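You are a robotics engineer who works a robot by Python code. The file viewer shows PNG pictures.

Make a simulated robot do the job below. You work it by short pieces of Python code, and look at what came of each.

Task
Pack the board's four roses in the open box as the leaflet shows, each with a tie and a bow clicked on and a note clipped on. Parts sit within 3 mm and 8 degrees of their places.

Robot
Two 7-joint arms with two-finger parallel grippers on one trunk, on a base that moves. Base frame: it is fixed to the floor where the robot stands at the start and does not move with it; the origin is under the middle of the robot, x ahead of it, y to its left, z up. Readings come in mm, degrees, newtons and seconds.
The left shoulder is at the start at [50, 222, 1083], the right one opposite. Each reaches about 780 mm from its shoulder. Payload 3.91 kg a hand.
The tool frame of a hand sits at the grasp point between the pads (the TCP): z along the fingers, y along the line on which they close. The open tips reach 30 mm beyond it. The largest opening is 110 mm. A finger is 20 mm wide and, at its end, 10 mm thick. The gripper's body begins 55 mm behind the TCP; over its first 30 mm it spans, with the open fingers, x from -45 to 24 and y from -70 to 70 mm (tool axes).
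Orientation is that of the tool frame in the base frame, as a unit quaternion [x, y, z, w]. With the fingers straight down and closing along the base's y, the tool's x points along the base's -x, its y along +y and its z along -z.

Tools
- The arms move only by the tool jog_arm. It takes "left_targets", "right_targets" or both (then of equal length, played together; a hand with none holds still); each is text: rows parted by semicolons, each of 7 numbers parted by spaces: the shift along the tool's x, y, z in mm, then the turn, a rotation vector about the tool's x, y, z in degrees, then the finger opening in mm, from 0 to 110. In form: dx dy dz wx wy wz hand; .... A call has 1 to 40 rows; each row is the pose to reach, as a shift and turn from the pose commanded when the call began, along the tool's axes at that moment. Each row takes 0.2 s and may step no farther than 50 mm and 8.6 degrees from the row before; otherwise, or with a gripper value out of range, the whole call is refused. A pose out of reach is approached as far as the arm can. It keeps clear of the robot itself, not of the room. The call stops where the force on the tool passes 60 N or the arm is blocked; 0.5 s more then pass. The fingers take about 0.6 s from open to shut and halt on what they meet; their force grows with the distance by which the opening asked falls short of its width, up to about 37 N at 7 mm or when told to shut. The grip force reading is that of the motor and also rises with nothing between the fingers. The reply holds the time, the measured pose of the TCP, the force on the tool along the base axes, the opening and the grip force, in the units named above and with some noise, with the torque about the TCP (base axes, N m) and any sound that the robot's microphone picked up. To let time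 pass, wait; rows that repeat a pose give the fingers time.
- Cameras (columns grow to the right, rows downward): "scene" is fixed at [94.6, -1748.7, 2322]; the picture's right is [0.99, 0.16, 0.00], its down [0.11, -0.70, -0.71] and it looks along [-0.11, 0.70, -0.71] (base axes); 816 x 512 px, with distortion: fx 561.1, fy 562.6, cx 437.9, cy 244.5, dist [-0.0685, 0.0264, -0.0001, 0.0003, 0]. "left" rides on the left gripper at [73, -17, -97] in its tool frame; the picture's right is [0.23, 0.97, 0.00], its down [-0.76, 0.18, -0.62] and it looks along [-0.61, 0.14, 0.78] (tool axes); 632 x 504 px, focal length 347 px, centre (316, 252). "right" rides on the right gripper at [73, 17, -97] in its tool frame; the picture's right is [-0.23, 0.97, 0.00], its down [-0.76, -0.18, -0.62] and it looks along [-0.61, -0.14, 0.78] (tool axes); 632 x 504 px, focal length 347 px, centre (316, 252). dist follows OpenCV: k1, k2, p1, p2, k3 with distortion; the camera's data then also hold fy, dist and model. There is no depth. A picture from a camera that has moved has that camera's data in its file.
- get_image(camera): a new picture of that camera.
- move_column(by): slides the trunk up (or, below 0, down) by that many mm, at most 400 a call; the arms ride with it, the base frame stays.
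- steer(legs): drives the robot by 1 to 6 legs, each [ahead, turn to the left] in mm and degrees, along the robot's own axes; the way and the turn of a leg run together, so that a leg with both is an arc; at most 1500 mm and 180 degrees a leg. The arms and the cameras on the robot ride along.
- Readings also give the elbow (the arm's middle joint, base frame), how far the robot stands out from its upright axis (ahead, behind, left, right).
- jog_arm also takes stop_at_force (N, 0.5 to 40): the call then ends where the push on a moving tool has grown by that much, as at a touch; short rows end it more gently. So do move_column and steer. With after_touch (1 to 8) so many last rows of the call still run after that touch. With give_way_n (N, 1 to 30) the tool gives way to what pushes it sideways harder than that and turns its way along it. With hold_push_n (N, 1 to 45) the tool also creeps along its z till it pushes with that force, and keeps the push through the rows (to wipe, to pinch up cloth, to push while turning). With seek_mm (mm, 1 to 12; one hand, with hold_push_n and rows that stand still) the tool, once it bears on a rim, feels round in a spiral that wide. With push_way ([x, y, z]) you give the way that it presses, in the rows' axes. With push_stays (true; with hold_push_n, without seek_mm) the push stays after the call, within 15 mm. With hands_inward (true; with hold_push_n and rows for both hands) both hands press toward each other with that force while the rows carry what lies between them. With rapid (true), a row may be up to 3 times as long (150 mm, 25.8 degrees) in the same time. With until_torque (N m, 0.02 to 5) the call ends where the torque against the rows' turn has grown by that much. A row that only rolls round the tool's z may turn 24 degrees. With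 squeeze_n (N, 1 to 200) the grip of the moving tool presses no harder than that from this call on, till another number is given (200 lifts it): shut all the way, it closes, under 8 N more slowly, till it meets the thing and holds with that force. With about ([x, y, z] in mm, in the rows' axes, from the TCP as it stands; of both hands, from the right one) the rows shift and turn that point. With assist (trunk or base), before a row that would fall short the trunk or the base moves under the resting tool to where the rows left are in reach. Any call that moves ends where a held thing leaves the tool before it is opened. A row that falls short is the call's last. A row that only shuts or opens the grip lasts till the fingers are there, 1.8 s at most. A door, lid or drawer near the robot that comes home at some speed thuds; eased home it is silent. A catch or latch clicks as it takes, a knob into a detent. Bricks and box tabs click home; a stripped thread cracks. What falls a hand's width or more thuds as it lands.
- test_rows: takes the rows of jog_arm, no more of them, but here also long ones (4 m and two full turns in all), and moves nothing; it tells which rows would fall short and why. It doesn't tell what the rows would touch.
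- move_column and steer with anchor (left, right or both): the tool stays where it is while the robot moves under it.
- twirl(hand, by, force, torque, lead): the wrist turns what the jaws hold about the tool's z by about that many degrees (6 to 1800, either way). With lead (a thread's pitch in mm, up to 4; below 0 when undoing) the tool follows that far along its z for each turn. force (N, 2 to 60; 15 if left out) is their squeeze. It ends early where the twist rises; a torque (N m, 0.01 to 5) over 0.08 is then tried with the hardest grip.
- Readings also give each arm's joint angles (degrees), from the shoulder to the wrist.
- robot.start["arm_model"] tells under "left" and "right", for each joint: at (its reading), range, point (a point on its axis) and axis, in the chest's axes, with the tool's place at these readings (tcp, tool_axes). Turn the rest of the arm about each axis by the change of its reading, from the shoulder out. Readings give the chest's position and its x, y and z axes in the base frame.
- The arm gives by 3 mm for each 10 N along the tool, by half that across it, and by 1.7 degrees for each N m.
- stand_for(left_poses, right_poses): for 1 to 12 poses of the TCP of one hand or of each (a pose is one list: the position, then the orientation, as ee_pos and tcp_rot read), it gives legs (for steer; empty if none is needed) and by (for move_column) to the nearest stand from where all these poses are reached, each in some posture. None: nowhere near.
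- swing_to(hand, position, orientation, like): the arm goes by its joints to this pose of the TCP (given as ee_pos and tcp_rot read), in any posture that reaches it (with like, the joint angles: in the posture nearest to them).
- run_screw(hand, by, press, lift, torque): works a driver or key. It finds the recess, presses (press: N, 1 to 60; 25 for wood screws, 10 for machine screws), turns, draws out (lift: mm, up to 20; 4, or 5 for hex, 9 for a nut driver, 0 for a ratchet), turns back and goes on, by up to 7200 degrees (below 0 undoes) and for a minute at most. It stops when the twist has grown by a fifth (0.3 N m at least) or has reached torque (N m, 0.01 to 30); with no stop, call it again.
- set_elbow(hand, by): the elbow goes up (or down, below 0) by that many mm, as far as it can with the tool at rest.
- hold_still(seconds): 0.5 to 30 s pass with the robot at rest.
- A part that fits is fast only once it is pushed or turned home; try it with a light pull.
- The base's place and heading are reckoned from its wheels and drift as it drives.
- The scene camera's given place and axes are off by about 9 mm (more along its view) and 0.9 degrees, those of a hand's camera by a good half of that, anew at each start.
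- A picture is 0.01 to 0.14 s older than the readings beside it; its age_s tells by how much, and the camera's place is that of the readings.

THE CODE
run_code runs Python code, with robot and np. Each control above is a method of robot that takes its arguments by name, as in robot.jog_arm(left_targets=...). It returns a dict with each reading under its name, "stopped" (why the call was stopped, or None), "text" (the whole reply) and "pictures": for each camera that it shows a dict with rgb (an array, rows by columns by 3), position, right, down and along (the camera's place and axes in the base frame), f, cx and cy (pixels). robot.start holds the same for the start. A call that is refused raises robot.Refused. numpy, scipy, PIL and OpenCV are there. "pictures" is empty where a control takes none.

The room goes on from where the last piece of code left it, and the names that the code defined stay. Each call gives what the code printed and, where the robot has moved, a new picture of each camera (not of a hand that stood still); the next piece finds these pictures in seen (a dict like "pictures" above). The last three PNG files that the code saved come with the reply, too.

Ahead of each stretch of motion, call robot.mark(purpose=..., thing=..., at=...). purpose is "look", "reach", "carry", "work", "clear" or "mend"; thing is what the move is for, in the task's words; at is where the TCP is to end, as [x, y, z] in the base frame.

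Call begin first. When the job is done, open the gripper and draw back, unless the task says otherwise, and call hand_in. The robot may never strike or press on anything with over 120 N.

Request:
begin()

```text
The code runs in /workdir/runs/start0.
clock: 0.0
left_ee_pos: [392.0, 95.7, 1001.2]
left_tcp_rot: [-0.001, 1.0, 0.0, 0.001]
left_wrist_force: [0.2, 0.1, 0.7]
left_wrist_torque: [0.04, -0.01, -0.01]
left_width: 109.8
left_grip_force: 0.1
left_joint angles: [100.1, 32.4, -81.1, 107.0, -77.4, 101.1, -103.5]
left_elbow: [307.4, 363.7, 1132.8]
right_ee_pos: [314.6, -133.1, 1080.4]
right_tcp_rot: [0.0, 1.0, 0.0, 0.0]
right_wrist_force: [0.2, -0.1, -0.1]
right_wrist_torque: [0.01, -0.02, -0.01]
right_width: 110.0
right_grip_force: 0.1
right_joint angles: [100.9, 37.5, -62.0, 118.1, -64.0, 115.2, -91.3]
right_elbow: [289.2, -391.1, 1139.6]
trunk travel left (down, up): [-325.0, 157.0]
robot x, y, heading: [-0.7, -1.7, 0.1]
stands out: [437.0, 293.0, 426.0, 459.0]
chest position: [-0.1, 0.6, 1083.5]
chest axes: [[1.0, 0.0, 0.0], [0.0, 1.0, 0.0], [0.0, 0.0, 1.0]]
at 0 s; pictures: scene, right, left
```

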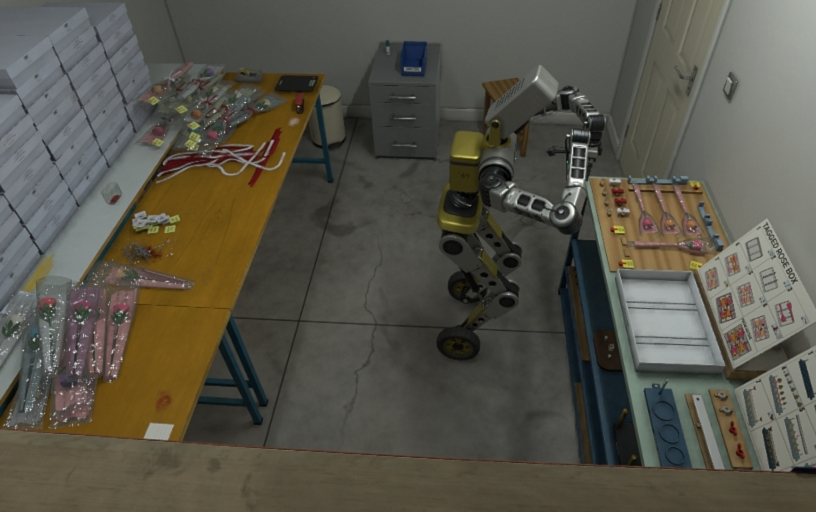

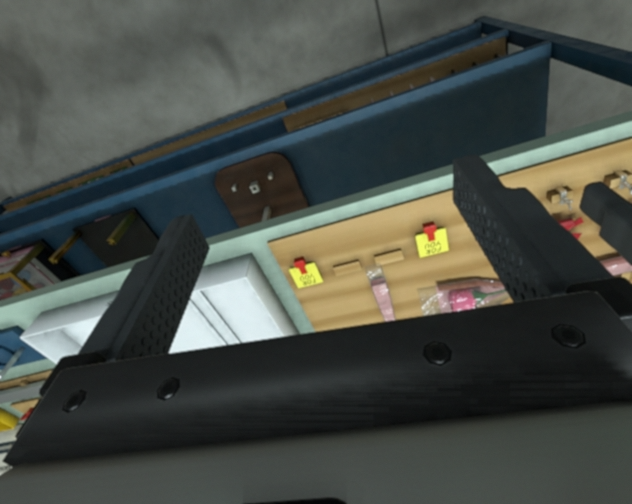

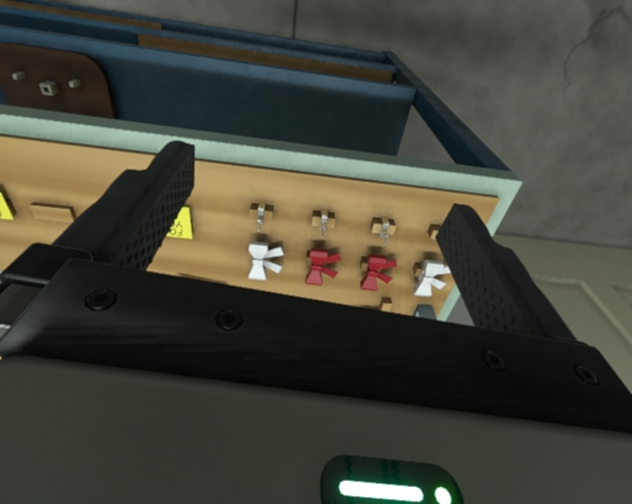

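```python
from PIL import Image
import cv2, os
print(os.getcwd())
S=robot.start
print(S.keys())
for k,v in S['pictures'].items():
    print(k,{a:(b if a!='rgb' else b.shape) for a,b in v.items()})
print(S['arm_model'])
def crop(img,box,s,name):
    im=Image.fromarray(img).crop(box); im=im.resize((im.width*s,im.height*s),Image.BICUBIC); im.save(name)
sc=S['pictures']['scene']['rgb']
crop(sc,(570,160,740,290),6,'a.png')
crop(sc,(680,205,816,375),6,'b.png')
crop(sc,(590,250,816,480),4,'c.png')
```

```text
/workdir/runs/start0
dict_keys(['stopped', 'text', 'clock', 'left_ee_pos', 'left_tcp_rot', 'left_wrist_force', 'left_wrist_torque', 'left_width', 'left_grip_force', 'left_joint angles', 'left_elbow', 'right_ee_pos', 'right_tcp_rot', 'right_wrist_force', 'right_wrist_torque', 'right_width', 'right_grip_force', 'right_joint angles', 'right_elbow', 'trunk travel left (down, up)', 'robot x, y, heading', 'stands out', 'chest position', 'chest axes', 'pictures', 'arm_model'])
scene {'position': array([   94.6, -1748.7,  2322. ]), 'right': array([0.987 , 0.1608, 0.    ]), 'down': array([ 0.1136, -0.6975, -0.7075]), 'along': array([-0.1137,  0.6983, -0.7067]), 'f': 561.1, 'cx': 437.9, 'cy': 244.5, 'fy': 562.6, 'dist': array([-0.0685,  0.0264, -0.0001,  0.0003,  0.    ]), 'model': 'radial', 'age_s': 0.061, 'rgb': (512, 816, 3)}
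right {'position': array([ 242.2, -116.8, 1176.9]), 'right': array([ 2.282e-01,  9.736e-01, -2.000e-04]), 'down': array([ 0.762 , -0.1784,  0.6225]), 'along': array([ 0.6061, -0.1422, -0.7826]), 'f': 347.0, 'cx': 316.0, 'cy': 252.0, 'age_s': 0.038, 'rgb': (504, 632, 3)}
left {'position': array([ 319.1,   81.5, 1098. ]), 'right': array([-0.2288,  0.9735,  0.0012]), 'down': array([0.7616, 0.1782, 0.6231]), 'along': array([ 0.6063,  0.1435, -0.7822]), 'f': 347.0, 'cx': 316.0, 'cy': 252.0, 'age_s': 0.028, 'rgb': (504, 632, 3)}
{'left': {'at': [100.13, 32.45, -81.07, 107.02, -77.41, 101.05, -103.46], 'range': [[-66.0, 170.0], [-23.0, 147.0], [-147.0, 147.0], [2.0, 144.0], [-164.0, 164.0], [-115.0, 115.0], [-172.0, 172.0]], 'point': [[50.0, 157.8, 0.0], [50.0, 222.2, 0.0], [124.2, 270.1, 13.2], [307.1, 365.2, 49.1], [347.1, 282.7, 71.0], [392.0, 95.8, 108.6], [392.0, 95.8, 53.6]], 'axis': [[0.0, -1.0, 0.0], [-0.1758, 0.0, 0.9844], [-0.8308, -0.5365, -0.1484], [0.2557, -0.131, -0.9578], [-0.2296, 0.9542, -0.1918], [0.9722, 0.234, 0.0], [0.0, 0.0001, 1.0]], 'slides': [False, False, False, False, False, False, False], 'tcp': [392.0, 95.8, -81.4], 'tool_axes': [[-1.0, -0.0013, 0.0], [-0.0013, 1.0, -0.0001], [0.0, -0.0001, -1.0]]}, 'right': {'at': [100.88, 37.54, -62.05, 118.13, -63.98, 115.16, -91.31], 'range': [[-66.0, 170.0], [-23.0, 147.0], [-147.0, 147.0], [2.0, 144.0], [-164.0, 164.0], [-115.0, 115.0], [-172.0, 172.0]], 'point': [[50.0, -157.8, 0.0], [50.0, -222.2, 0.0], [119.5, -276.6, 13.4], [290.5, -389.6, 55.8], [310.3, -310.3, 102.9], [314.4, -133.1, 186.1], [314.4, -133.1, 131.1]], 'axis': [[0.0, -1.0, 0.0], [0.1888, 0.0, -0.982], [0.7786, -0.6093, 0.1497], [-0.4472, -0.3717, 0.8135], [0.0209, 0.905, 0.4249], [-0.9997, 0.0231, 0.0001], [-0.0001, -0.0003, -1.0]], 'slides':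 [False, False, False, False, False, False, False], 'tcp': [314.4, -133.1, -3.9], 'tool_axes': [[-1.0, 0.0003, 0.0001], [0.0003, 1.0, -0.0003], [-0.0001, -0.0003, -1.0]]}}
at 0 s; pictures: a.png, b.png, c.png
```

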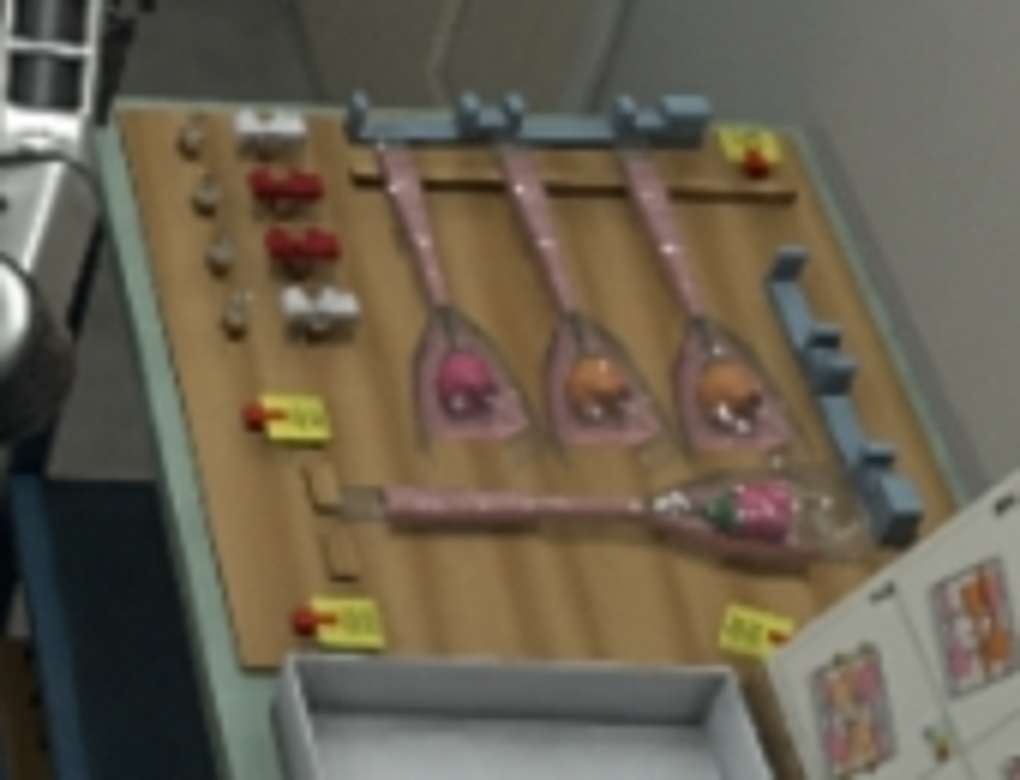

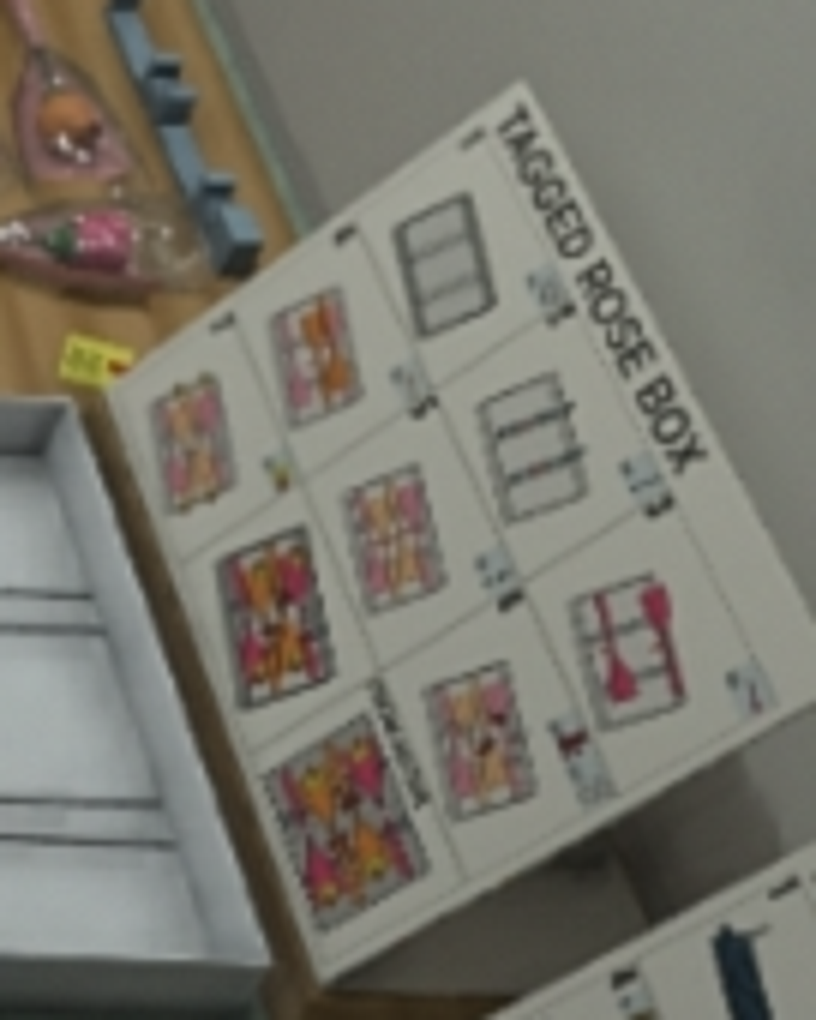

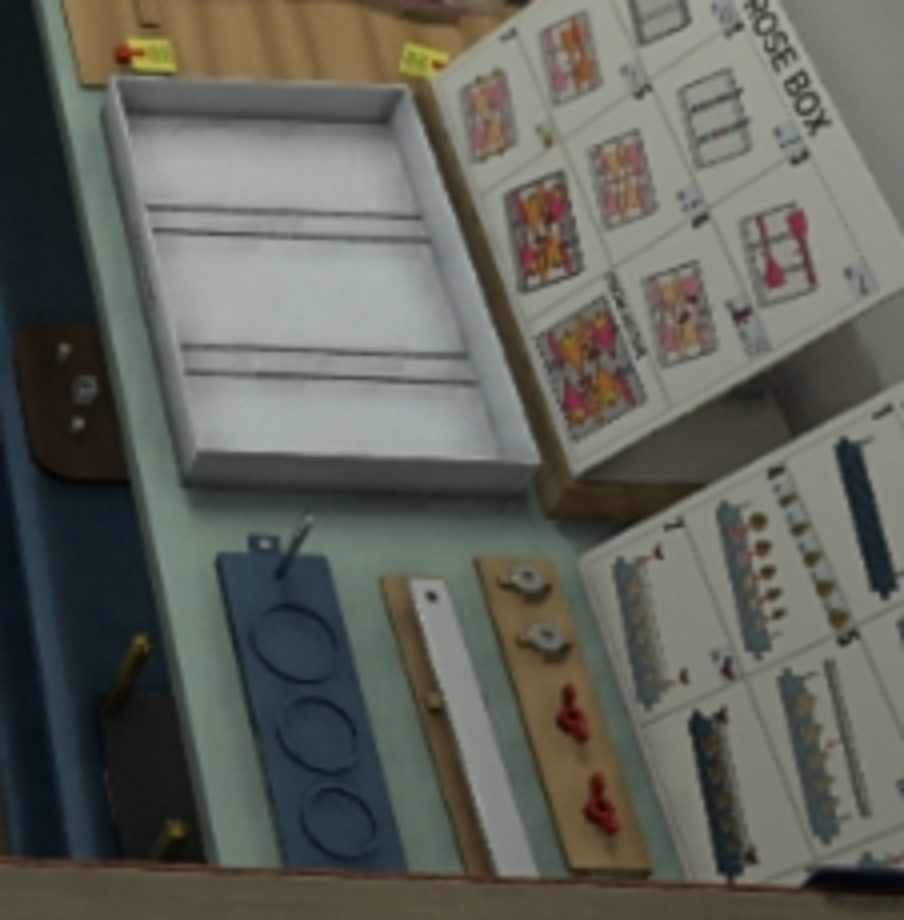

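```python
from scipy.spatial.transform import Rotation as R
def ray(c,u,v):
    if 'dist' in c:
        K=np.array([[c['f'],0,c['cx']],[0,c.get('fy',c['f']),c['cy']],[0,0,1]])
        p=cv2.undistortPoints(np.array([[[u,v]]],float),K,np.array(c['dist'])).ravel()
    else:
        p=np.array([(u-c['cx'])/c['f'],(v-c['cy'])/c['f']])
    d=np.array(c['right'])*p[0]+np.array(c['down'])*p[1]+np.array(c['along'])
    return np.array(c['position'],float),d/np.linalg.norm(d)
def onz(c,u,v,z):
    o,d=ray(c,u,v); return o+d*(z-o[2])/d[2]
def tri(*obs):
    A=np.zeros((3,3));b=np.zeros(3);rs=[]
    for c,u,v in obs:
        o,d=ray(c,u,v);M=np.eye(3)-np.outer(d,d);A+=M;b+=M@o;rs.append((o,M))
    p=np.linalg.solve(A,b)
    return p,[round(float(np.linalg.norm(M@(p-o))),1) for o,M in rs]
def proj(c,P):
    P=np.atleast_2d(np.array(P,float))-np.array(c['position'])
    x=P@c['right'];y=P@c['down'];z=P@c['along']
    x=x/z;y=y/z
    if 'dist' in c:
        k1,k2,p1,p2,k3=c['dist'];r2=x*x+y*y;f=1+k1*r2+k2*r2*r2+k3*r2**3
        x,y=x*f+2*p1*x*y+p2*(r2+2*x*x),y*f+p1*(r2+2*y*y)+2*p2*x*y
    return np.c_[x*c['f']+c['cx'],y*c.get('fy',c['f'])+c['cy']]
np.set_printoptions(precision=1,suppress=True)
P0=S['pictures'];SC=P0['scene']
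print('note A',tri((SC,618.3,230),(P0['right'],432,241)))
print('note B',tri((SC,627.5,263.7),(P0['right'],306,275)))
print('bow w',tri((SC,570+320/6,160+305/6),(P0['left'],260,261)))
print('bow r',tri((SC,570+302/6,160+245/6),(P0['left'],317,266)))
print('corner',tri((SC,570+118/6,160+108/6),(P0['left'],499,196)))
print('corner',tri((SC,570+245/6,160+668/6),(P0['right'],268,242)))
print('tie',tri((P0['right'],562,196),(P0['left'],262,214)))
crop(P0['left']['rgb'],(200,180,480,330),4,'a.png')
crop(P0['right']['rgb'],(250,150,632,340),3,'b.png')
```

```text
note A (array([552.3, -29.2, 788.7]), [7.0, 7.0])
note B (array([ 575. , -213.5,  788.4]), [6.3, 6.3])
bow w (array([574.9,  77. , 797.7]), [3.2, 3.2])
bow r (array([567.4, 140.7, 797.4]), [3.6, 3.6])
corner (array([450.9, 314.3, 767.8]), [3.9, 3.9])
corner (array([ 512.6, -253.3,  776.3]), [5.3, 5.3])
tie (array([457.7,  74.7, 884.2]), [1.5, 1.5])
at 0 s; pictures: a.png, b.png
```

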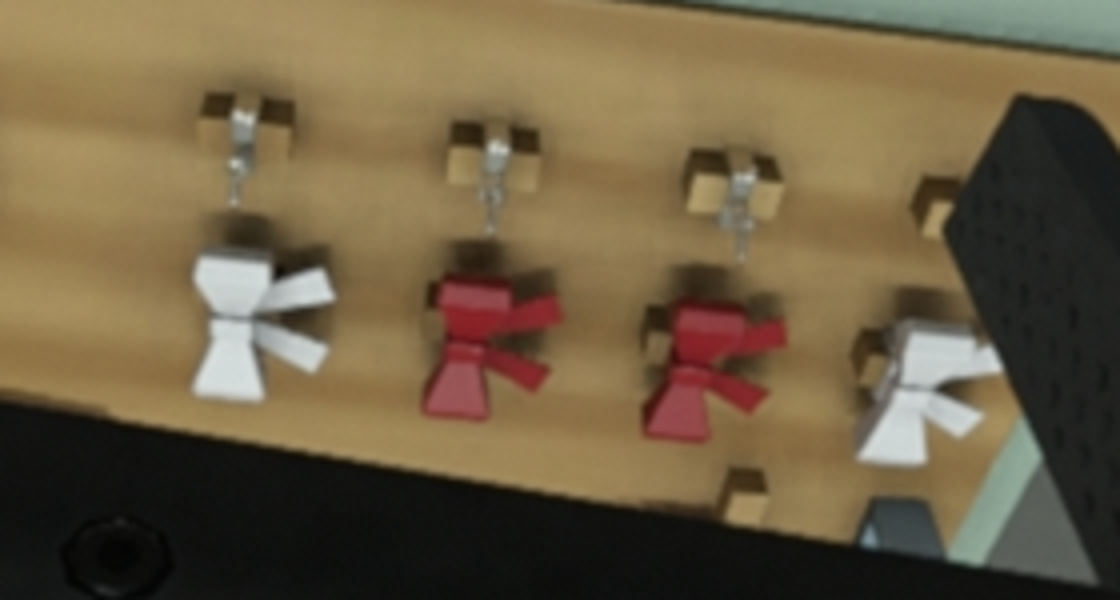

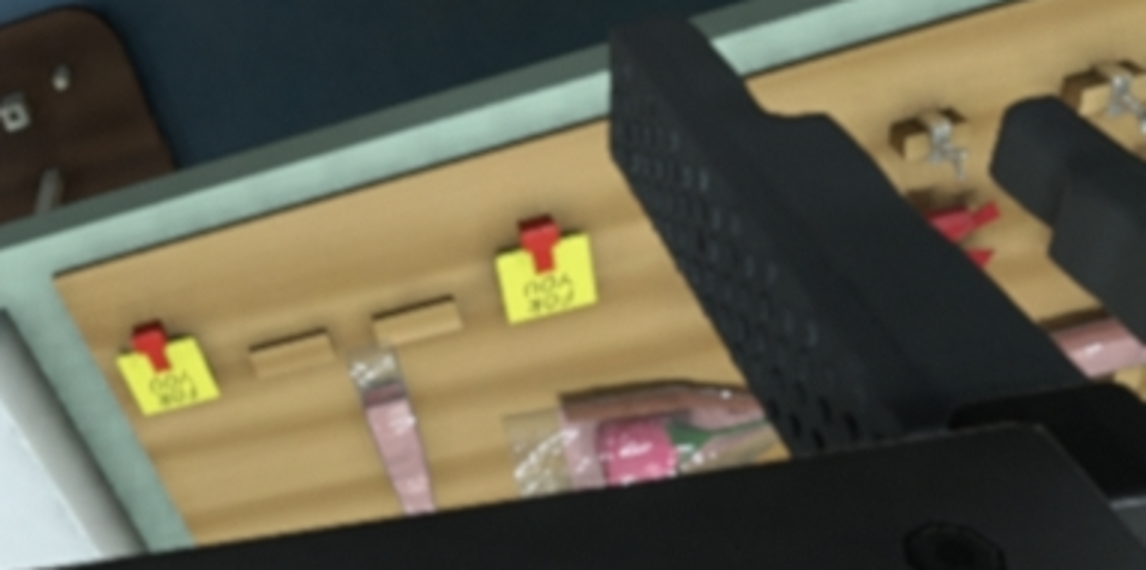

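```python
def ortho(c,x0,x1,y0,y1,z,s=1.0,grid=50,img=None):
    # picture: up = +x, left = +y
    xs=np.arange(x1,x0,-1/s);ys=np.arange(y1,y0,-1/s)
    X,Y=np.meshgrid(xs,ys,indexing='ij')
    uv=proj(c,np.c_[X.ravel(),Y.ravel(),np.full(X.size,z)]).astype(np.float32)
    im=cv2.remap(c['rgb'] if img is None else img,uv[:,0].reshape(X.shape),uv[:,1].reshape(X.shape),cv2.INTER_CUBIC)
    im=np.ascontiguousarray(im)
    if grid:
        for x in np.arange(np.ceil(x0/grid)*grid,x1,grid):
            r=int(round((x1-x)*s)); cv2.line(im,(0,r),(8,r),(0,255,255),1); cv2.putText(im,str(int(x)),(10,r+4),0,0.4,(0,255,255),1)
            for y in np.arange(np.ceil(y0/grid)*grid,y1,grid):
                cc=int(round((y1-y)*s)); cv2.drawMarker(im,(cc,r),(0,255,255),cv2.MARKER_CROSS,5,1)
        for y in np.arange(np.ceil(y0/grid)*grid,y1,grid):
            cc=int(round((y1-y)*s)); cv2.putText(im,str(int(y)),(cc-12,12),0,0.4,(0,255,255),1)
    return im
def save(im,n): Image.fromarray(im).save(n)
ims=[robot.get_image(camera='scene') for i in range(12)]
print(ims[0].keys())
av=np.mean([i['pictures']['scene']['rgb'].astype(float) for i in ims],0).astype(np.uint8)
SCav=dict(SC);SCav['rgb']=av
save(ortho(SCav,400,1150,-850,400,778,1.1),'a.png')
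for n,(u,v) in dict(bl=(680+107/6,205+392/6),br=(680+320/6,205+985/6)).items(): print(n,onz(SC,u,v,790))
crop(av,(680,205,816,375),7,'b.png')
```

```text
dict_keys(['stopped', 'text', 'taken', 'pictures'])
bl [ 830.1 -213.2  790. ]
br [ 876.1 -640.5  790. ]
at 0 s; pictures: a.png, b.png
```

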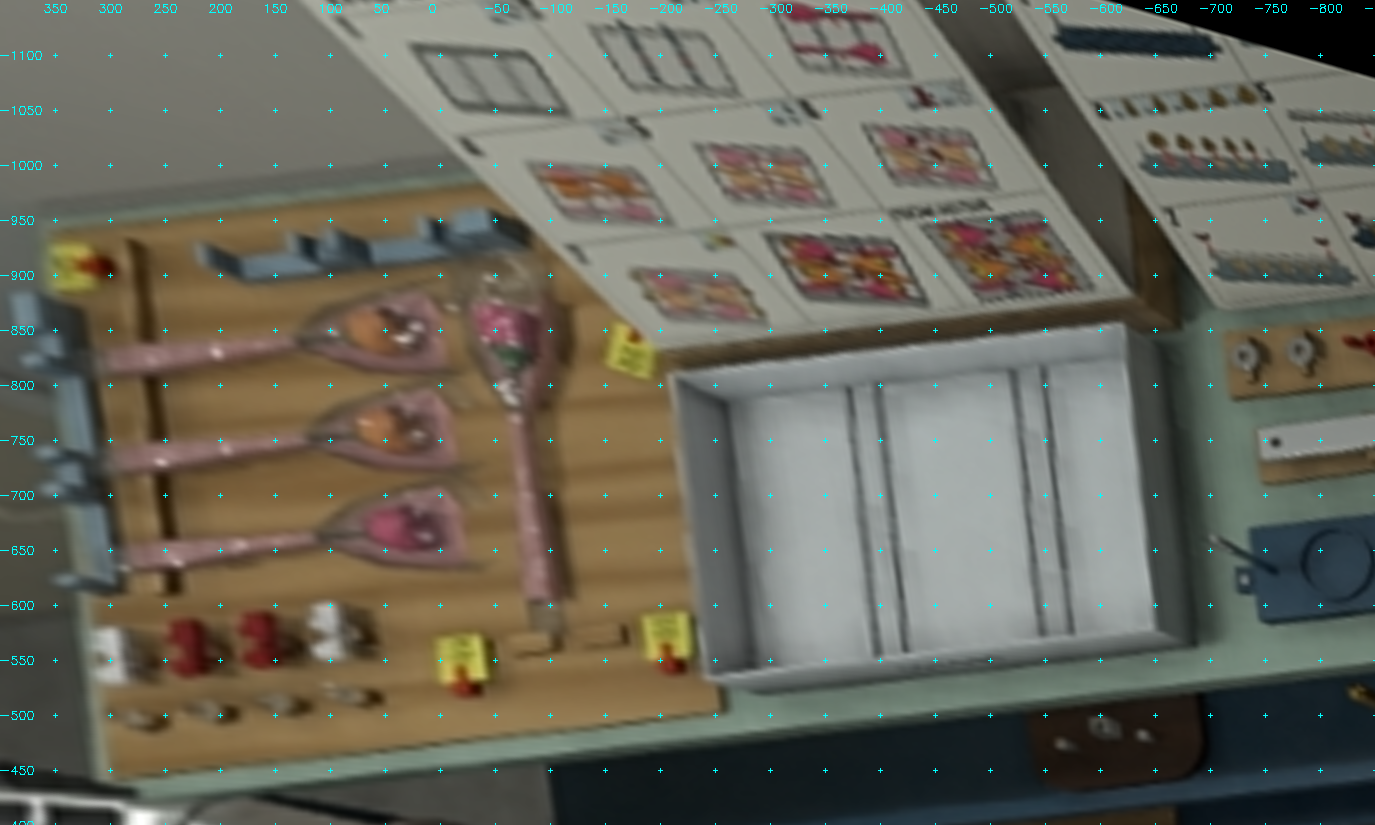

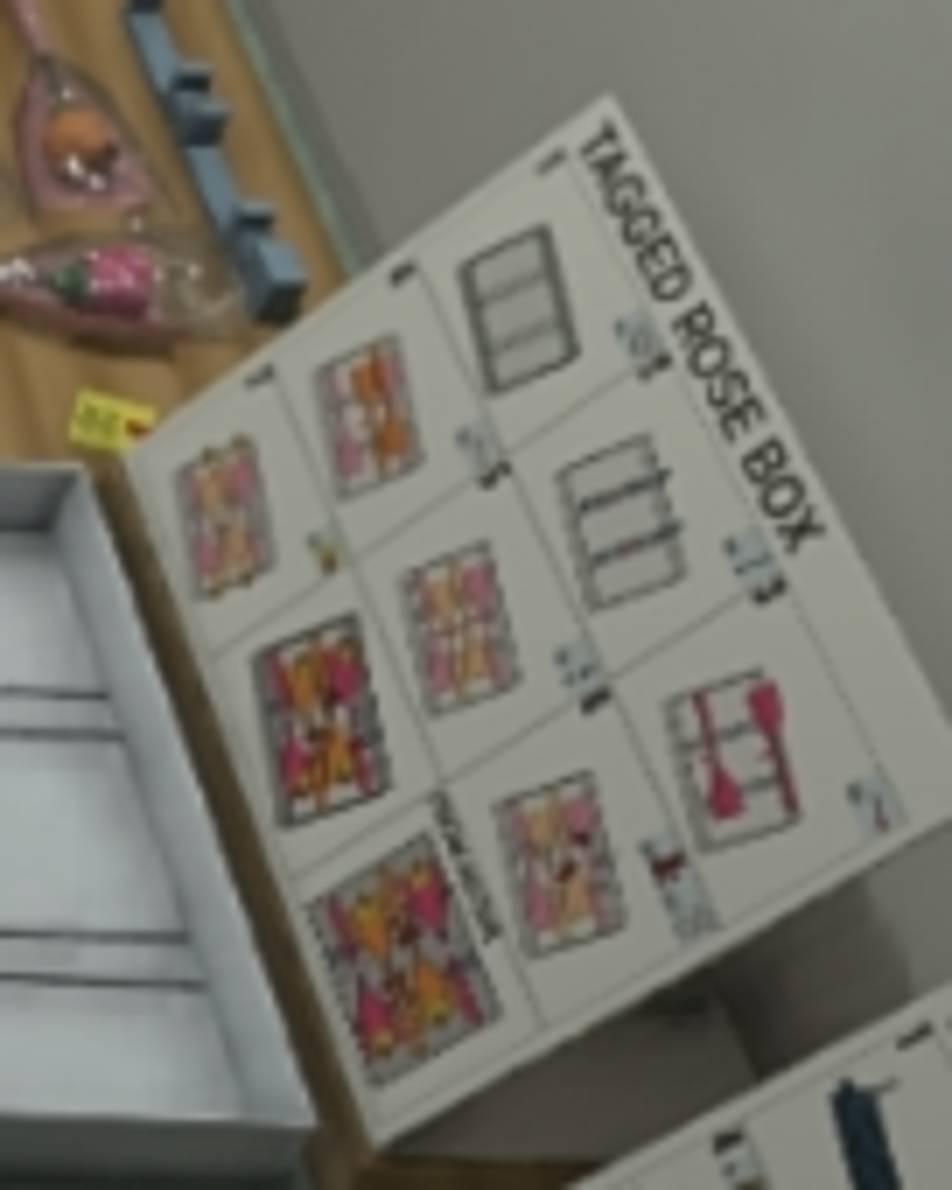

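```python
def onplane(c,u,v,p,n):
    o,d=ray(c,u,v); return o+d*((np.array(p)-o)@n)/(d@n)
bl=onz(SC,680+125/7,205+458/7,795);br=onz(SC,680+373/7,205+1150/7,795)
e=(bl-br)/np.linalg.norm(bl-br);print(bl,br,e*100,np.linalg.norm(bl-br))
tl=onplane(SC,680+608/7,205+93/7,bl,e);print(tl,np.linalg.norm(tl-bl),np.degrees(np.arctan2((tl-bl)[2],np.linalg.norm((tl-bl)[:2]))))
print('wheel',onz(SC,458,343,100),onz(SC,463,287,100))
for nm,(u,v) in dict(knee=(519,298),knee2=(521,258),hip=(440,245)).items():
    print(nm,[onplane(SC,u,v,[0,y,0],np.array([0,1,0])) for y in (-200,-150,150,200)])
print('bench leg',onz(SC,561,292,0))
crop(av,(420,50,660,400),3,'a.png')
```

```text
[ 827.7 -218.7  795. ] [ 873.4 -644.6  795. ] [-10.7  99.4   0. ] 428.2987380063691
[ 975.7 -202.9 1065. ] 308.33931491443644 61.136804934979615
wheel [ -61.4 -193.   100. ] [-83.5 159.4 100. ]
knee [array([ 189.3, -200. ,  492. ]), array([ 192.3, -150. ,  432.9]), array([210.7, 150. ,  78.4]), array([213.7, 200. ,  19.4])]
knee2 [array([ 172.3, -200. ,  733.1]), array([ 174.9, -150. ,  681.8]), array([189.9, 150. , 374. ]), array([192.4, 200. , 322.7])]
hip [array([-149.2, -200. ,  753.2]), array([-157. , -150. ,  702.6]), array([-204.2,  150. ,  398.7]), array([-212.1,  200. ,  348.1])]
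bench leg [437.6 294.5   0. ]
at 0 s; pictures: a.png
```

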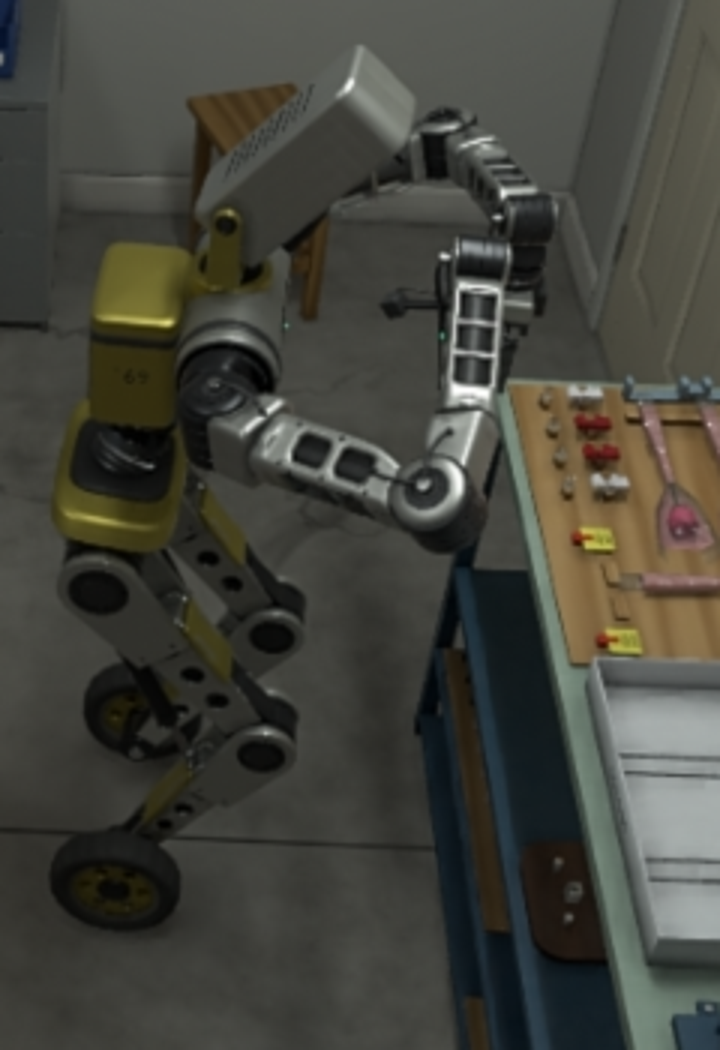

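```python
from scipy.optimize import least_squares
L0=P0['left'];R0=P0['right']
print('table corner',onz(L0,521,182,768),onz(L0,0,113,768),onz(R0,632,122,768),onz(R0,0,302,768))
AM=S['arm_model']
def fk(hand,q):
    m=AM[hand];Rm=np.eye(3);t=np.zeros(3);pts=[]
    for i in range(7):
        p=np.array(m['point'][i]);a=np.array(m['axis'][i]);a=a/np.linalg.norm(a)
        pts.append(Rm@p+t)
        Ri=R.from_rotvec(a*np.radians(q[i]-m['at'][i])).as_matrix()
        t=Rm@(p-Ri@p)+t;Rm=Rm@Ri
    return Rm@np.array(m['tcp'])+t,Rm@np.array(m['tool_axes']).T,pts
def Rz(a): return R.from_euler('z',a,degrees=True).as_matrix()
DOWN=np.diag([-1.,1,-1])
def Rdown(yaw): return Rz(yaw)@DOWN
def ik(hand,p,Rt,base,zc=1083.5,q0=None,tries=4):
    Rb=Rz(base[2]);pl=Rb.T@(np.array(p)-np.array([base[0],base[1],zc]));Rl=Rb.T@Rt
    rg=np.array(AM[hand]['range']);best=None;rs=np.random.RandomState(0)
    for k in range(tries):
        qi=np.array(AM[hand]['at'] if q0 is None else q0,float) if k==0 else rs.uniform(rg[:,0]*.7+rg[:,1]*.3,rg[:,0]*.3+rg[:,1]*.7)
        qi=np.clip(qi,rg[:,0]+4,rg[:,1]-4)
        def f(q):
            a,b,_=fk(hand,q);return np.r_[a-pl,200*R.from_matrix(b@Rl.T).as_rotvec(),0.003*(q-qi)]
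        s=least_squares(f,qi,bounds=(rg[:,0]+3,rg[:,1]-3),max_nfev=60)
        e=np.linalg.norm(s.fun[:6])
        if best is None or e<best[0]: best=(e,s.x)
        if e<0.5:break
    return best
T=dict(rack1=([750,300,810],6),rack2=([925,50,810],96),rose3=([835,120,800],96),rose1=([660,110,800],96),rose4=([750,-85,800],6),tie=([495,255,800],6),tie0=([520,70,800],6),bow=([555,270,800],6),
 boxr2=([700,-560,810],6),boxfar=([790,-490,810],96),boxnear=([610,-500,810],96),n1=([910,310,800],96),n2=([840,-190,800],6),np1=([790,-640,830],96))
for base in [(175,-120,-84),(180,-150,-70),(185,-170,-60)]:
    print(base, Rz(base[2])@[50,222,0]+[base[0],base[1],0])
    for k,(p,y) in T.items():
        e,q=ik('left',p,Rdown(y),base);e2,q2=ik('left',p,Rdown(y-180),base)
        print('  ',k,round(e,1),q.round(0),'|',round(e2,1),q2.round(0))
```

```text
table corner [434.6 329.8 768. ] [ 481.9 -178.7  768. ] [454.9 209.7 768. ] [ 542.1 -739.3  768. ]
(175, -120, -84) [ 401.  -146.5    0. ]
   rack1 0.0 [105. 120.  80.  33. -89. -82. -63.] | 0.0 [ -63.   33.  134.   33. -151.   96.  -38.]
   rack2 0.0 [ 101.  124. -107.   39.  -88.   80.  -85.] | 0.0 [   7.   95. -144.   39. -128.  -69. -120.]
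   rose3 0.0 [  86.  144. -114.   64.  -74.   68.  -84.] | 0.0 [  -1.   98. -144.   64. -115.  -63. -145.]
   rose1 0.0 [  12.  119. -144.  108. -113.  -38.    0.] | 0.0 [ -63.   -4.   94.  108.   65. -100.  -79.]
   rose4 0.0 [  40.  134. -105.  111.  -61.   32. -135.] | 0.0 [  3. 129. -96. 111.   4.  19.  -8.]
   tie 0.0 [ -51.   62. -124.   96.  -73.  -90. -118.] | 0.0 [ -49.  -20.  126.   96. -128.  109.  -33.]
   tie0 0.0 [  -5.  104. -144.  134.  -78.  -59. -133.] | 0.0 [ -35.   99. -118.  134.  -76.  -66.   49.]
   bow 0.0 [ -46.   63. -133.   87.  -71.  -91. -106.] | 0.0 [ -63.  -15.  109.   87. -117.   99.  -24.]
   boxr2 0.0 [ 81.  61. -92.  64. -90.  79. -87.] | 0.0 [  60.   58.  -56.   64. -107.   90.   92.]
   boxfar 0.0 [ 80.  72. -94.  61. -86.  77. -11.] | 0.0 [ 37.  58. -15.  61.  55. -99. -17.]
   boxnear 0.0 [ 80.  71. -93.  97. -95.  78.  26.] | 0.0 [  82.   71.  -95.   97.  -94.   77. -154.]
   n1 76.1 [ 101.  130. -127.    8.  -64.   65. -122.] | 76.1 [ 106.  131.  -78.    8. -116.   69.   58.]
   n2 0.0 [  89.  120. -107.   87.  -88.   72. -123.] | 0.0 [ -6. 120. -71.  87. -19.  35.  25.]
   np1 32.5 [ 82.  36. -84.   8.  88. -78. 152.] | 32.5 [ 81.  36. -72.   8.  76. -79. -28.]
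(180, -150, -70) [ 405.7 -121.1    0. ]
   rack1 0.0 [  84.   99.  121.   49. -107.  -73.  -69.] | 0.0 [ -63.   35.  103.   49. -126.   96.  -25.]
   rack2 0.0 [  94.  110. -113.   47.  -78.   75.  -79.] | 0.0 [ -32.  106.  -74.   47. -160.  -59. -110.]
   rose3 0.0 [  60.  125. -115.   71.  -50.   53.  -86.] | 0.0 [  -1.  113. -106.   71. -158.  -45. -126.]
   rose1 0.0 [  43.  144. -123.  113.  -52.   25.  -82.] | 0.0 [  12.  130. -120.  113. -145.  -20. -156.]
   rose4 0.0 [  55.  125.  -96.  113.  -83.   51. -120.] | 0.0 [ -6. 129. -72. 113. -27.  19.  23.]
   tie 0.0 [ -27.   78. -143.  103.  -78.  -83. -123.] | 0.0 [ -63.  -17.  102.  103. -115.   99.  -23.]
   tie0 0.0 [  17.  134. -137.  139.  108.   18.   26.] | 0.0 [  17.  133. -137.  139.  -72.  -18.   26.]
   bow 0.0 [ -24.   83. -144.   94.  -83.  -79. -112.] | 0.0 [ -63.   -5.  101.   94. -117.   99.  -20.]
   boxr2 0.0 [ 82.  41. -92.  56. -91.  80. -89.] | 0.0 [  71.   40.  -69.   56. -107.   89.   90.]
   boxfar 0.0 [ 81.  53. -92.  54. -89.  80. -12.] | 0.0 [  54.   41.  -27.   54.   47. -100.  -20.]
   boxnear 0.0 [ 78.  53. -89.  91. -97.  82.  25.] | 0.0 [  82.   53.  -94.   91.  -95.   79. -155.]
   n1 61.0 [ 107.  115. -132.    8.  -65.   68. -121.] | 61.0 [ -58.   66.  143.    8.    7.  -73. -124.]
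   n2 0.0 [  84.  102. -104.   88.  -88.   71. -119.] | 0.0 [-10. 114. -42.  88. -51.  44.  49.]
   np1 45.2 [ 82.  20. -67.   8.  68. -77. 153.] | 45.2 [ 82.  20. -72.   8.  73. -76. -27.]
(185, -170, -60) [ 402.3 -102.3    0. ]
   rack1 0.0 [ -50.   43.  101.   55.   43. -102.  -24.] | 0.0 [  90.  135. -110.   55.  -78.   73.  -16.]
   rack2 0.0 [  84.   98. -108.   48.  -73.   73.  -77.] | 0.0 [ -54.  115.  -50.   48. -161.  -58. -108.]
   rose3 0.0 [  90.  121. -109.   73.  -84.   72.  -74.] | 0.0 [ -24.  116.  -78.   73. -161.  -43. -123.]
   rose1 0.0 [  58.  144. -112.  115.  -80.   43.  -62.] | 0.0 [   2.  130. -102.  115. -156.  -16. -144.]
   rose4 0.0 [  84.  115. -105.  112.  -96.   70. -117.] | 0.0 [-10. 127. -54. 112. -50.  25.  45.]
   tie 0.0 [ -10.  100. -144.  107.  -92.  -62. -127.] | 0.0 [ -63.   -9.   97.  107. -115.   99.  -20.]
   tie0 3.7 [  31.  144. -126.  141. -131.    9. -101.] | 3.6 [-32. 124. -97. 141. -74. -40.  40.]
   bow 0.0 [   2.  108. -144.   98. -107.  -51. -111.] | 0.0 [  45.  144. -141.   98.  -16.   27.  -49.]
   boxr2 0.0 [ 82.  26. -92.  47. -91.  81. -93.] | 0.0 [  76.   26.  -77.   47. -104.   87.   87.]
   boxfar 0.0 [ 82.  37. -91.  46. -90.  81. -15.] | 0.0 [ 61.  28. -30.  46.  40. -99. -24.]
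   boxnear 0.0 [ 78.  40. -88.  86. -99.  84.  22.] | 0.0 [  82.   40.  -95.   86.  -95.   80. -157.]
   n1 54.1 [ 121.  105. -142.    8.  -70.   69. -119.] | 54.1 [ -39.   81. -110.    8.   61.   69.   53.]
   n2 0.0 [  82.   89.  -99.   86.  -89.   72. -118.] | 0.0 [ 16.  89. -32.  86. -90.  73.  62.]
   np1 57.9 [ 82.   9. -56.   8.  56. -75. 154.] | 57.9 [ 83.  10. -78.   8.  77. -74. -26.]
at 0 s; pictures: none, as the robot has not moved
```

```python
def pose_of(r,hand): return np.array(r[hand+'_ee_pos'],float),R.from_quat(r[hand+'_tcp_rot']).as_matrix()
def row_for(p0,R0_,p,Rt,w):
    d=R0_.T@(np.array(p)-p0);rv=R.from_matrix(R0_.T@Rt).as_rotvec(degrees=True)
    return ' '.join('%.2f'%x for x in [*d,*rv,w])
p0,R0_=pose_of(S,'left')
def to_start(p,Rt,base):
    Rb=Rz(base[2]);return Rb.T@(np.array(p,float)-[base[0],base[1],0]),Rb.T@Rt
for base in [(180,-150,-70),(185,-170,-60),(185,-190,-50),(185,-200,-40)]:
    print(base, Rz(base[2])@[50,222,0]+[base[0],base[1],0])
    for k,(p,y) in T.items():
        out=[]
        for yy in (y,y-90,y-180):
            a,b=to_start([700,-350,900],Rdown(-40),base);c,d=to_start(np.array(p)+[0,0,100],Rdown(yy),base);e,f=to_start(p,Rdown(yy),base)
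            r=robot.test_rows(left_targets=';'.join([row_for(p0,R0_,a,b,50),row_for(p0,R0_,c,d,50),row_for(p0,R0_,e,f,50)]))
            out.append(r['text'][:110].replace('\n',' '))
        print('  ',k,out)
```

```text
: row 2, 3 (row 2: joint 4 at its end (1 is at the shoulder); short by 82.0 mm and 3', 'left hand would fall short: row 2, 3 (row 2: the arm is stretched; short by 82.0 mm and 13.0 degrees; no clear', 'left hand would fall short: row 2, 3 (row 2: joint 7 at its end (1 is at the shoulder); short by 119.0 mm and ']
(185, -190, -50) [387.2 -85.6   0. ]
   rack1 ['left hand would fall short: row 2, 3 (row 2: joint 7 at its end (1 is at the shoulder); short by 126.0 mm and ', 'left hand would fall short: row 2, 3 (row 2: joint 7 at its end (1 is at the shoulder); short by 404.0 mm and ', 'left hand would fall short: row 2, 3 (row 2: joint 7 at its end (1 is at the shoulder); short by 500.0 mm and ']
   rack2 ['every row is in reach', 'every row is in reach', 'left hand would fall short: row 2, 3 (row 2: joint 7 at its end (1 is at the shoulder); short by 277.0 mm and ']
   rose3 ['every row is in reach', 'every row is in reach', 'left hand would fall short: row 2, 3 (row 2: joint 7 at its end (1 is at the shoulder); short by 283.0 mm and ']
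   rose1 ['every row is in reach', 'every row is in reach', 'left hand would fall short: row 2, 3 (row 2: joint 7 at its end (1 is at the shoulder); short by 220.0 mm and ']
   rose4 ['every row is in reach', 'left hand would fall short: row 2, 3 (row 2: joint 7 at its end (1 is at the shoulder); short by 105.0 mm and ', 'left hand would fall short: row 2, 3 (row 2: joint 7 at its end (1 is at the shoulder); short by 194.0 mm and ']
   tie ['left hand would fall short: row 2, 3 (row 2: joint 4 at its end (1 is at the shoulder); short by 342.0 mm and ', 'left hand would fall short: row 2, 3 (row 2: joint 4, 7 at its end (1 is at the shoulder); short by 342.0 mm a', 'left hand would fall short: row 2, 3 (row 2: joint 7 at its end (1 is at the shoulder); short by 448.0 mm and ']
   tie0 ['left hand would fall short: row 2, 3 (row 2: joint 4 at its end (1 is at the shoulder); short by 207.0 mm and ', 'left hand would fall short: row 2, 3 (row 2: joint 4 at its end (1 is at the shoulder); short by 207.0 mm and ', 'left hand would fall short: row 2, 3 (row 2: joint 7 at its end (1 is at the shoulder); short by 300.0 mm and ']
   bow ['left hand would fall short: row 2, 3 (row 2: joint 2 at its end (1 is at the shoulder); short by 228.0 mm and ', 'left hand would fall short: row 2, 3 (row 2: joint 7 at its end (1 is at the shoulder); short by 347.0 mm and ', 'left hand would fall short: row 2, 3 (row 2: joint 7 at its end (1 is at the shoulder); short by 458.0 mm and ']
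   boxr2 ['every row is in reach', 'left hand would fall short: row 2, 3 (row 2: joint 7 at its end (1 is at the shoulder); short by 41.0 mm and 8', 'left hand would fall short: row 2, 3 (row 2: joint 7 at its end (1 is at the shoulder); short by 143.0 mm and ']
   boxfar ['every row is in reach', 'every row is in reach', 'left hand would fall short: row 2, 3 (row 2: joint 7 at its end (1 is at the shoulder); short by 57.0 mm and 1']
   boxnear ['every row is in reach', 'every row is in reach', 'every row is in reach']
   n1 ['left hand would fall short: row 2, 3 (row 2: the arm is stretched; short by 86.0 mm and 17.0 degrees; no clear', 'left hand would fall short: row 2, 3 (row 2: joint 7 at its end (1 is at the shoulder); short by 225.0 mm and ', 'left hand would fall short: row 2, 3 (row 2: joint 7 at its end (1 is at the shoulder); short by 467.0 mm and ']
   n2 ['every row is in reach', 'left hand would fall short: row 2, 3 (row 2: joint 7 at its end (1 is at the shoulder); short by 94.0 mm and 2', 'left hand would fall short: row 2, 3 (row 2: joint 7 at its end (1 is at the shoulder); short by 157.0 mm and ']
   np1 ['left hand would fall short: row 2, 3 (row 2: the arm is stretched; short by 106.0 mm and 48.0 degrees; no clea', 'left hand would fall short: row 2, 3 (row 2: the arm is stretched; short by 107.0 mm and 16.0 degrees; no clea', 'left hand would fall short: row 2, 3 (row 2: joint 7 at its end (1 is at the shoulder); short by 137.0 mm and ']
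(185, -200, -40) [366.  -62.1   0. ]
   rack1 ['left hand would fall short: row 2, 3 (row 2: joint 7 at its end (1 is at the shoulder); short by 101.0 mm and ', 'left hand would fall short: row 2, 3 (row 2: joint 7 at its end (1 is at the shoulder); short by 401.0 mm and ', 'left hand would fall short: row 2, 3 (row 2: joint 7 at its end (1 is at the shoulder); short by 504.0 mm and ']
   rack2 ['every row is in reach', 'every row is in reach', 'left hand would fall short: row 2, 3 (row 2: joint 7 at its end (1 is at the shoulder); short by 285.0 mm and ']
   rose3 ['every row is in reach', 'every row is in reach', 'left hand would fall short: row 2, 3 (row 2: joint 7 at its end (1 is at the shoulder); short by 287.0 mm and ']
   rose1 ['every row is in reach', 'every row is in reach', 'left hand would fall short: row 2, 3 (row 2: joint 7 at its end (1 is at the shoulder); short by 215.0 mm and ']
   rose4 ['every row is in reach', 'left hand would fall short: row 2, 3 (row 2: joint 7 at its end (1 is at the shoulder); short by 109.0 mm and ', 'left hand would fall short: row 2, 3 (row 2: joint 7 at its end (1 is at the shoulder); short by 196.0 mm and ']
   tie ['left hand would fall short: row 2, 3 (row 2: joint 2 at its end (1 is at the shoulder); short by 173.0 mm and ', 'left hand would fall short: row 2, 3 (row 2: joint 7 at its end (1 is at the shoulder); short by 318.0 mm and ', 'left hand would fall short: row 2, 3 (row 2: joint 7 at its end (1 is at the shoulder); short by 448.0 mm and ']
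   tie0 ['left hand would fall short: row 2, 3 (row 2: joint 4 at its end (1 is at the shoulder); short by 161.0 mm and ', 'left hand would fall short: row 2, 3 (row 2: joint 4, 7 at its end (1 is at the shoulder); short by 161.0 mm a', 'left hand would fall short: row 2, 3 (row 2: joint 7 at its end (1 is at the shoulder); short by 305.0 mm and ']
   bow ['left hand would fall short: row 2, 3 (row 2: joint 2 at its end (1 is at the shoulder); short by 106.0 mm and ', 'left hand would fall short: row 2, 3 (row 2: joint 7 at its end (1 is at the shoulder); short by 336.0 mm and ', 'left hand would fall short: row 2, 3 (row 2: joint 7 at its end (1 is at the shoulder); short by 459.0 mm and ']
   boxr2 ['left hand would fall short: row 2, 3 (row 2: the arm is stretched; short by 16.0 mm and 3.0 degrees; no clear ', 'left hand would fall short: row 2, 3 (row 2: joint 7 at its end (1 is at the shoulder); short by 65.0 mm and 1', 'left hand would fall short: row 2, 3 (row 2: joint 7 at its end (1 is at the shoulder); short by 151.0 mm and ']
   boxfar ['left hand would fall short: row 2, 3 (row 2: joint 4 at its end (1 is at the shoulder); short by 16.0 mm and 1', 'left hand would fall short: row 2, 3 (row 2: the arm is stretched; short by 17.0 mm and 4.0 degrees; no clear ', 'left hand would fall short: row 2, 3 (row 2: joint 7 at its end (1 is at the shoulder); short by 71.0 mm and 1']
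   boxnear ['every row is in reach', 'every row is in reach', 'every row is in reach']
   n1 ['left hand would fall short: row 2, 3 (row 2: the arm is stretched; short by 95.0 mm and 19.0 degrees; no clear', 'left hand would fall short: row 2, 3 (row 2: joint 7 at its end (1 is at the shoulder); short by 213.0 mm and ', 'left hand would fall short: row 2, 3 (row 2: joint 7 at its end (1 is at the shoulder); short by 470.0 mm and ']
   n2 ['every row is in reach', 'left hand would fall short: row 2, 3 (row 2: joint 7 at its end (1 is at the shoulder); short by 102.0 mm and ', 'left hand would fall short: row 2, 3 (row 2: joint 7 at its end (1 is at the shoulder); short by 160.0 mm and ']
   np1 ['left hand would fall short: row 2, 3 (row 2: the arm is stretched; short by 141.0 mm and 63.0 degrees; no clea', 'left hand would fall short: row 2, 3 (row 2: the arm is stretched; short by 141.0 mm and 21.0 degrees; no clea', 'left hand would fall short: row 2, 3 (row 2: joint 7 at its end (1 is at the shoulder); short by 163.0 mm and ']
at 0 s; pictures: scene
```

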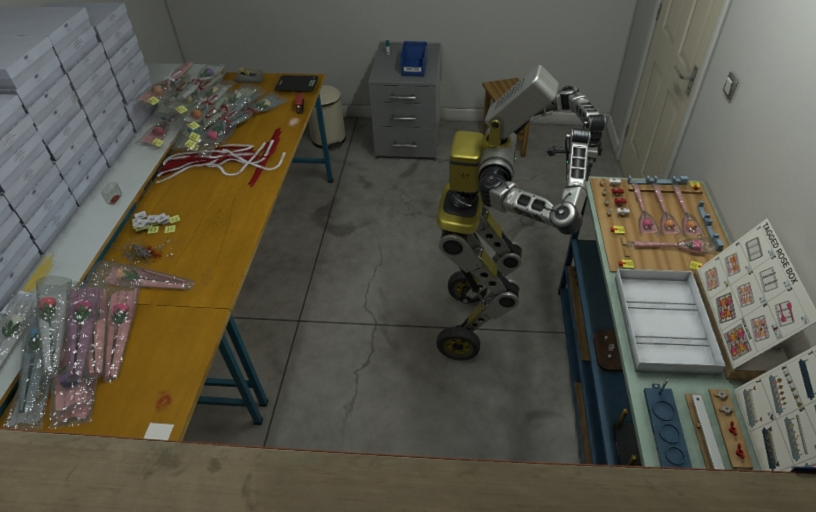

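```python
from scipy.spatial.transform import Slerp
CUR=S
def upd(r):
    global CUR
    if 'left_ee_pos' in r: CUR=r
    return r
def rep(r,hand='left'):
    p,Rm=pose_of(r,hand)
    print('t',r.get('clock'),'stop',r['stopped'],'| p',p,'yaw %.1f'%np.degrees(np.arctan2(-Rm[1,0],-Rm[0,0])),'z',np.round(Rm[:,2],3).tolist(),'| F',r[hand+'_wrist_force'],'T',r[hand+'_wrist_torque'],'w',r[hand+'_width'],'g',r[hand+'_grip_force'],'| q',r[hand+'_joint angles'],'elb',r[hand+'_elbow'],'base',r['robot x, y, heading'])
    extra=[l for l in r['text'].split('\n') if not any(l.startswith(k) for k in ('left_','right_','clock','trunk','robot x','stands','chest'))]
    if extra: print('   ',' / '.join(extra))
def smooth_path(pts,rad=40):
    pts=[np.array(p,float) for p in pts];out=[pts[0]];key=[0]
    for i in range(1,len(pts)-1):
        a,b,c=pts[i-1],pts[i],pts[i+1];la=np.linalg.norm(b-a);lc=np.linalg.norm(c-b)
        r=min(rad,la*.5,lc*.5)
        if r<1e-3: out.append(b);key.append(len(out)-1);continue
        s=b+(a-b)/la*r;e=b+(c-b)/lc*r
        for j,t in enumerate(np.linspace(0,1,9)):
            out.append((1-t)**2*s+2*t*(1-t)*b+t*t*e)
            if j==4:key.append(len(out)-1)
    out.append(pts[-1]);key.append(len(out)-1)
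    return np.array(out),key
def plan(wps,hand='left',v=42,vr=7.5,rad=40,start=None,w0=None,hold=0,ease=True):
    """wps: list of (p,Rm or None,w or None); gives rows"""
    p0,Q0=pose_of(CUR,hand) if start is None else start
    w0=WID[hand] if w0 is None else w0
    P=[p0];Q=[Q0];W=[w0]
    for p,q,w in wps:
        P.append(P[-1] if p is None else np.array(p,float));Q.append(Q[-1] if q is None else q);W.append(W[-1] if w is None else w)
    path,key=smooth_path(P,rad)
    s=np.r_[0,np.cumsum(np.linalg.norm(np.diff(path,axis=0),axis=1)+1e-6)];sk=s[key]
    dur=[max((sk[i+1]-sk[i])/v,np.degrees(R.from_matrix(Q[i].T@Q[i+1]).magnitude())/vr,1e-3) for i in range(len(P)-1)]
    tk=np.r_[0,np.cumsum(dur)];Tt=tk[-1]
    sl=Slerp(tk,R.from_matrix(np.array(Q)))
    ramp=min(2.0,Tt) if ease else 0
    n=max(1,int(np.ceil(Tt+ramp-1e-6)))
    u=(np.arange(n)+.5);sp=np.minimum(1,np.minimum(u,n-u)/max(ramp,1e-6));tt=np.cumsum(sp)/sp.sum()*Tt
    rows=[]
    for t in tt:
        t=min(t,Tt);ss=np.interp(t,tk,sk);p=np.array([np.interp(ss,s,path[:,k]) for k in range(3)])
        rows.append(row_for(p0,Q0,p,sl(t).as_matrix(),np.interp(t,tk,W)))
    rows+= [rows[-1]]*hold
    return rows,W[-1]
WID={'left':110,'right':110}
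def go(wps,hand='left',v=42,vr=7.5,rad=40,hold=0,ease=True,test=True,**kw):
    rows,w=plan(wps,hand,v,vr,rad,hold=hold,ease=ease)
    assert len(rows)<=40,len(rows)
    txt=';'.join(rows)
    if test:
        t=robot.test_rows(**{hand+'_targets':txt})['text']
        if 'every row is in reach' not in t: raise RuntimeError(t)
    r=upd(robot.jog_arm(**{hand+'_targets':txt},**kw));WID[hand]=w;rep(r,hand);return r
def chk(wps,hand='left',**kw):
    rows,w=plan(wps,hand,**kw);print(len(rows),robot.test_rows(**{hand+'_targets':';'.join(rows)})['text'])
LOG=[]
def snap(cam='left',n=4):
    ims=[robot.get_image(camera=cam)['pictures'][cam] for i in range(n)]
    c=dict(ims[-1]);c['rgb']=np.mean([i['rgb'].astype(float) for i in ims],0).round().astype(np.uint8)
    if cam!='scene': c['tcp'],c['Rt']=pose_of(CUR,cam)
    c['base']=CUR['robot x, y, heading'];c['cam']=cam;c['w']=CUR.get(cam+'_width')
    LOG.append(c);print('snap',len(LOG)-1);return c
a=np.radians(48);r_=60/a;d0=np.array([r_*np.sin(a),-r_*(1-np.cos(a))]);print(d0,d0+235*np.array([np.cos(a),-np.sin(a)]))
a=np.radians(52);r_=50/a;d0=np.array([r_*np.sin(a),-r_*(1-np.cos(a))]);print(d0,d0+245*np.array([np.cos(a),-np.sin(a)]))
robot.mark(purpose='look',thing='leaflet',at=[510,-465,1001])
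r=upd(robot.steer(legs=[[50,-52],[245,0]]));rep(r);print(r['text'])
```

```text
[ 53.2 -23.7] [ 210.5 -198.3]
[ 43.4 -21.2] [ 194.3 -214.2]
t 8.6 stop stopped in leg 2: the robot was blocked (the scanner: something stands in the base's way); the commanded pose is now the measured one | p [ 504.  -457.5 1000.9] yaw -52.1 z [0.001, 0.002, -1.0] | F [-0.5, 0.2, 0.3] T [0.0, -0.04, -0.02] w 109.8 g 0.0 | q [100.1, 32.4, -81.1, 107.0, -77.5, 101.0, -103.5] elb [663.7, -224.4, 1134.9] base [186.9, -207.2, -52.1]
    stops so far: 1 / stopped in leg 2: the robot was blocked (the scanner: something stands in the base's way); the commanded pose is now the measured one
clock: 8.6
left_ee_pos: [504.0, -457.5, 1000.9]
left_tcp_rot: [0.439, 0.899, 0.001, 0.0]
left_wrist_force: [-0.5, 0.2, 0.3]
left_wrist_torque: [0.0, -0.04, -0.02]
left_width: 109.8
left_grip_force: 0.0
left_joint angles: [100.1, 32.4, -81.1, 107.0, -77.5, 101.0, -103.5]
left_elbow: [663.7, -224.4, 1134.9]
right_ee_pos: [274.3, -537.0, 1078.1]
right_tcp_rot: [0.439, 0.898, 0.0, 0.0]
right_wrist_force: [-0.2, -0.2, -0.6]
right_wrist_torque: [0.0, -0.01, 0.0]
right_width: 110.0
right_grip_force: 0.1
right_joint angles: [100.8, 37.6, -62.0, 118.2, -64.0, 115.2, -91.3]
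right_elbow: [58.8, -675.2, 1140.0]
trunk travel left (down, up): [-325.0, 157.0]
robot x, y, heading: [186.9, -207.2, -52.1]
stands out: [437.0, 293.0, 426.0, 459.0]
chest position: [187.2, -206.8, 1083.2]
chest axes: [[0.614, -0.7893, 0.0], [0.7893, 0.614, 0.0], [0.0, 0.0, 1.0]]
stops so far: 1
stopped in leg 2: the robot was blocked (the scanner: something stands in the base's way); the commanded pose is now the measured one
at 9 s; pictures: scene, right, left
```

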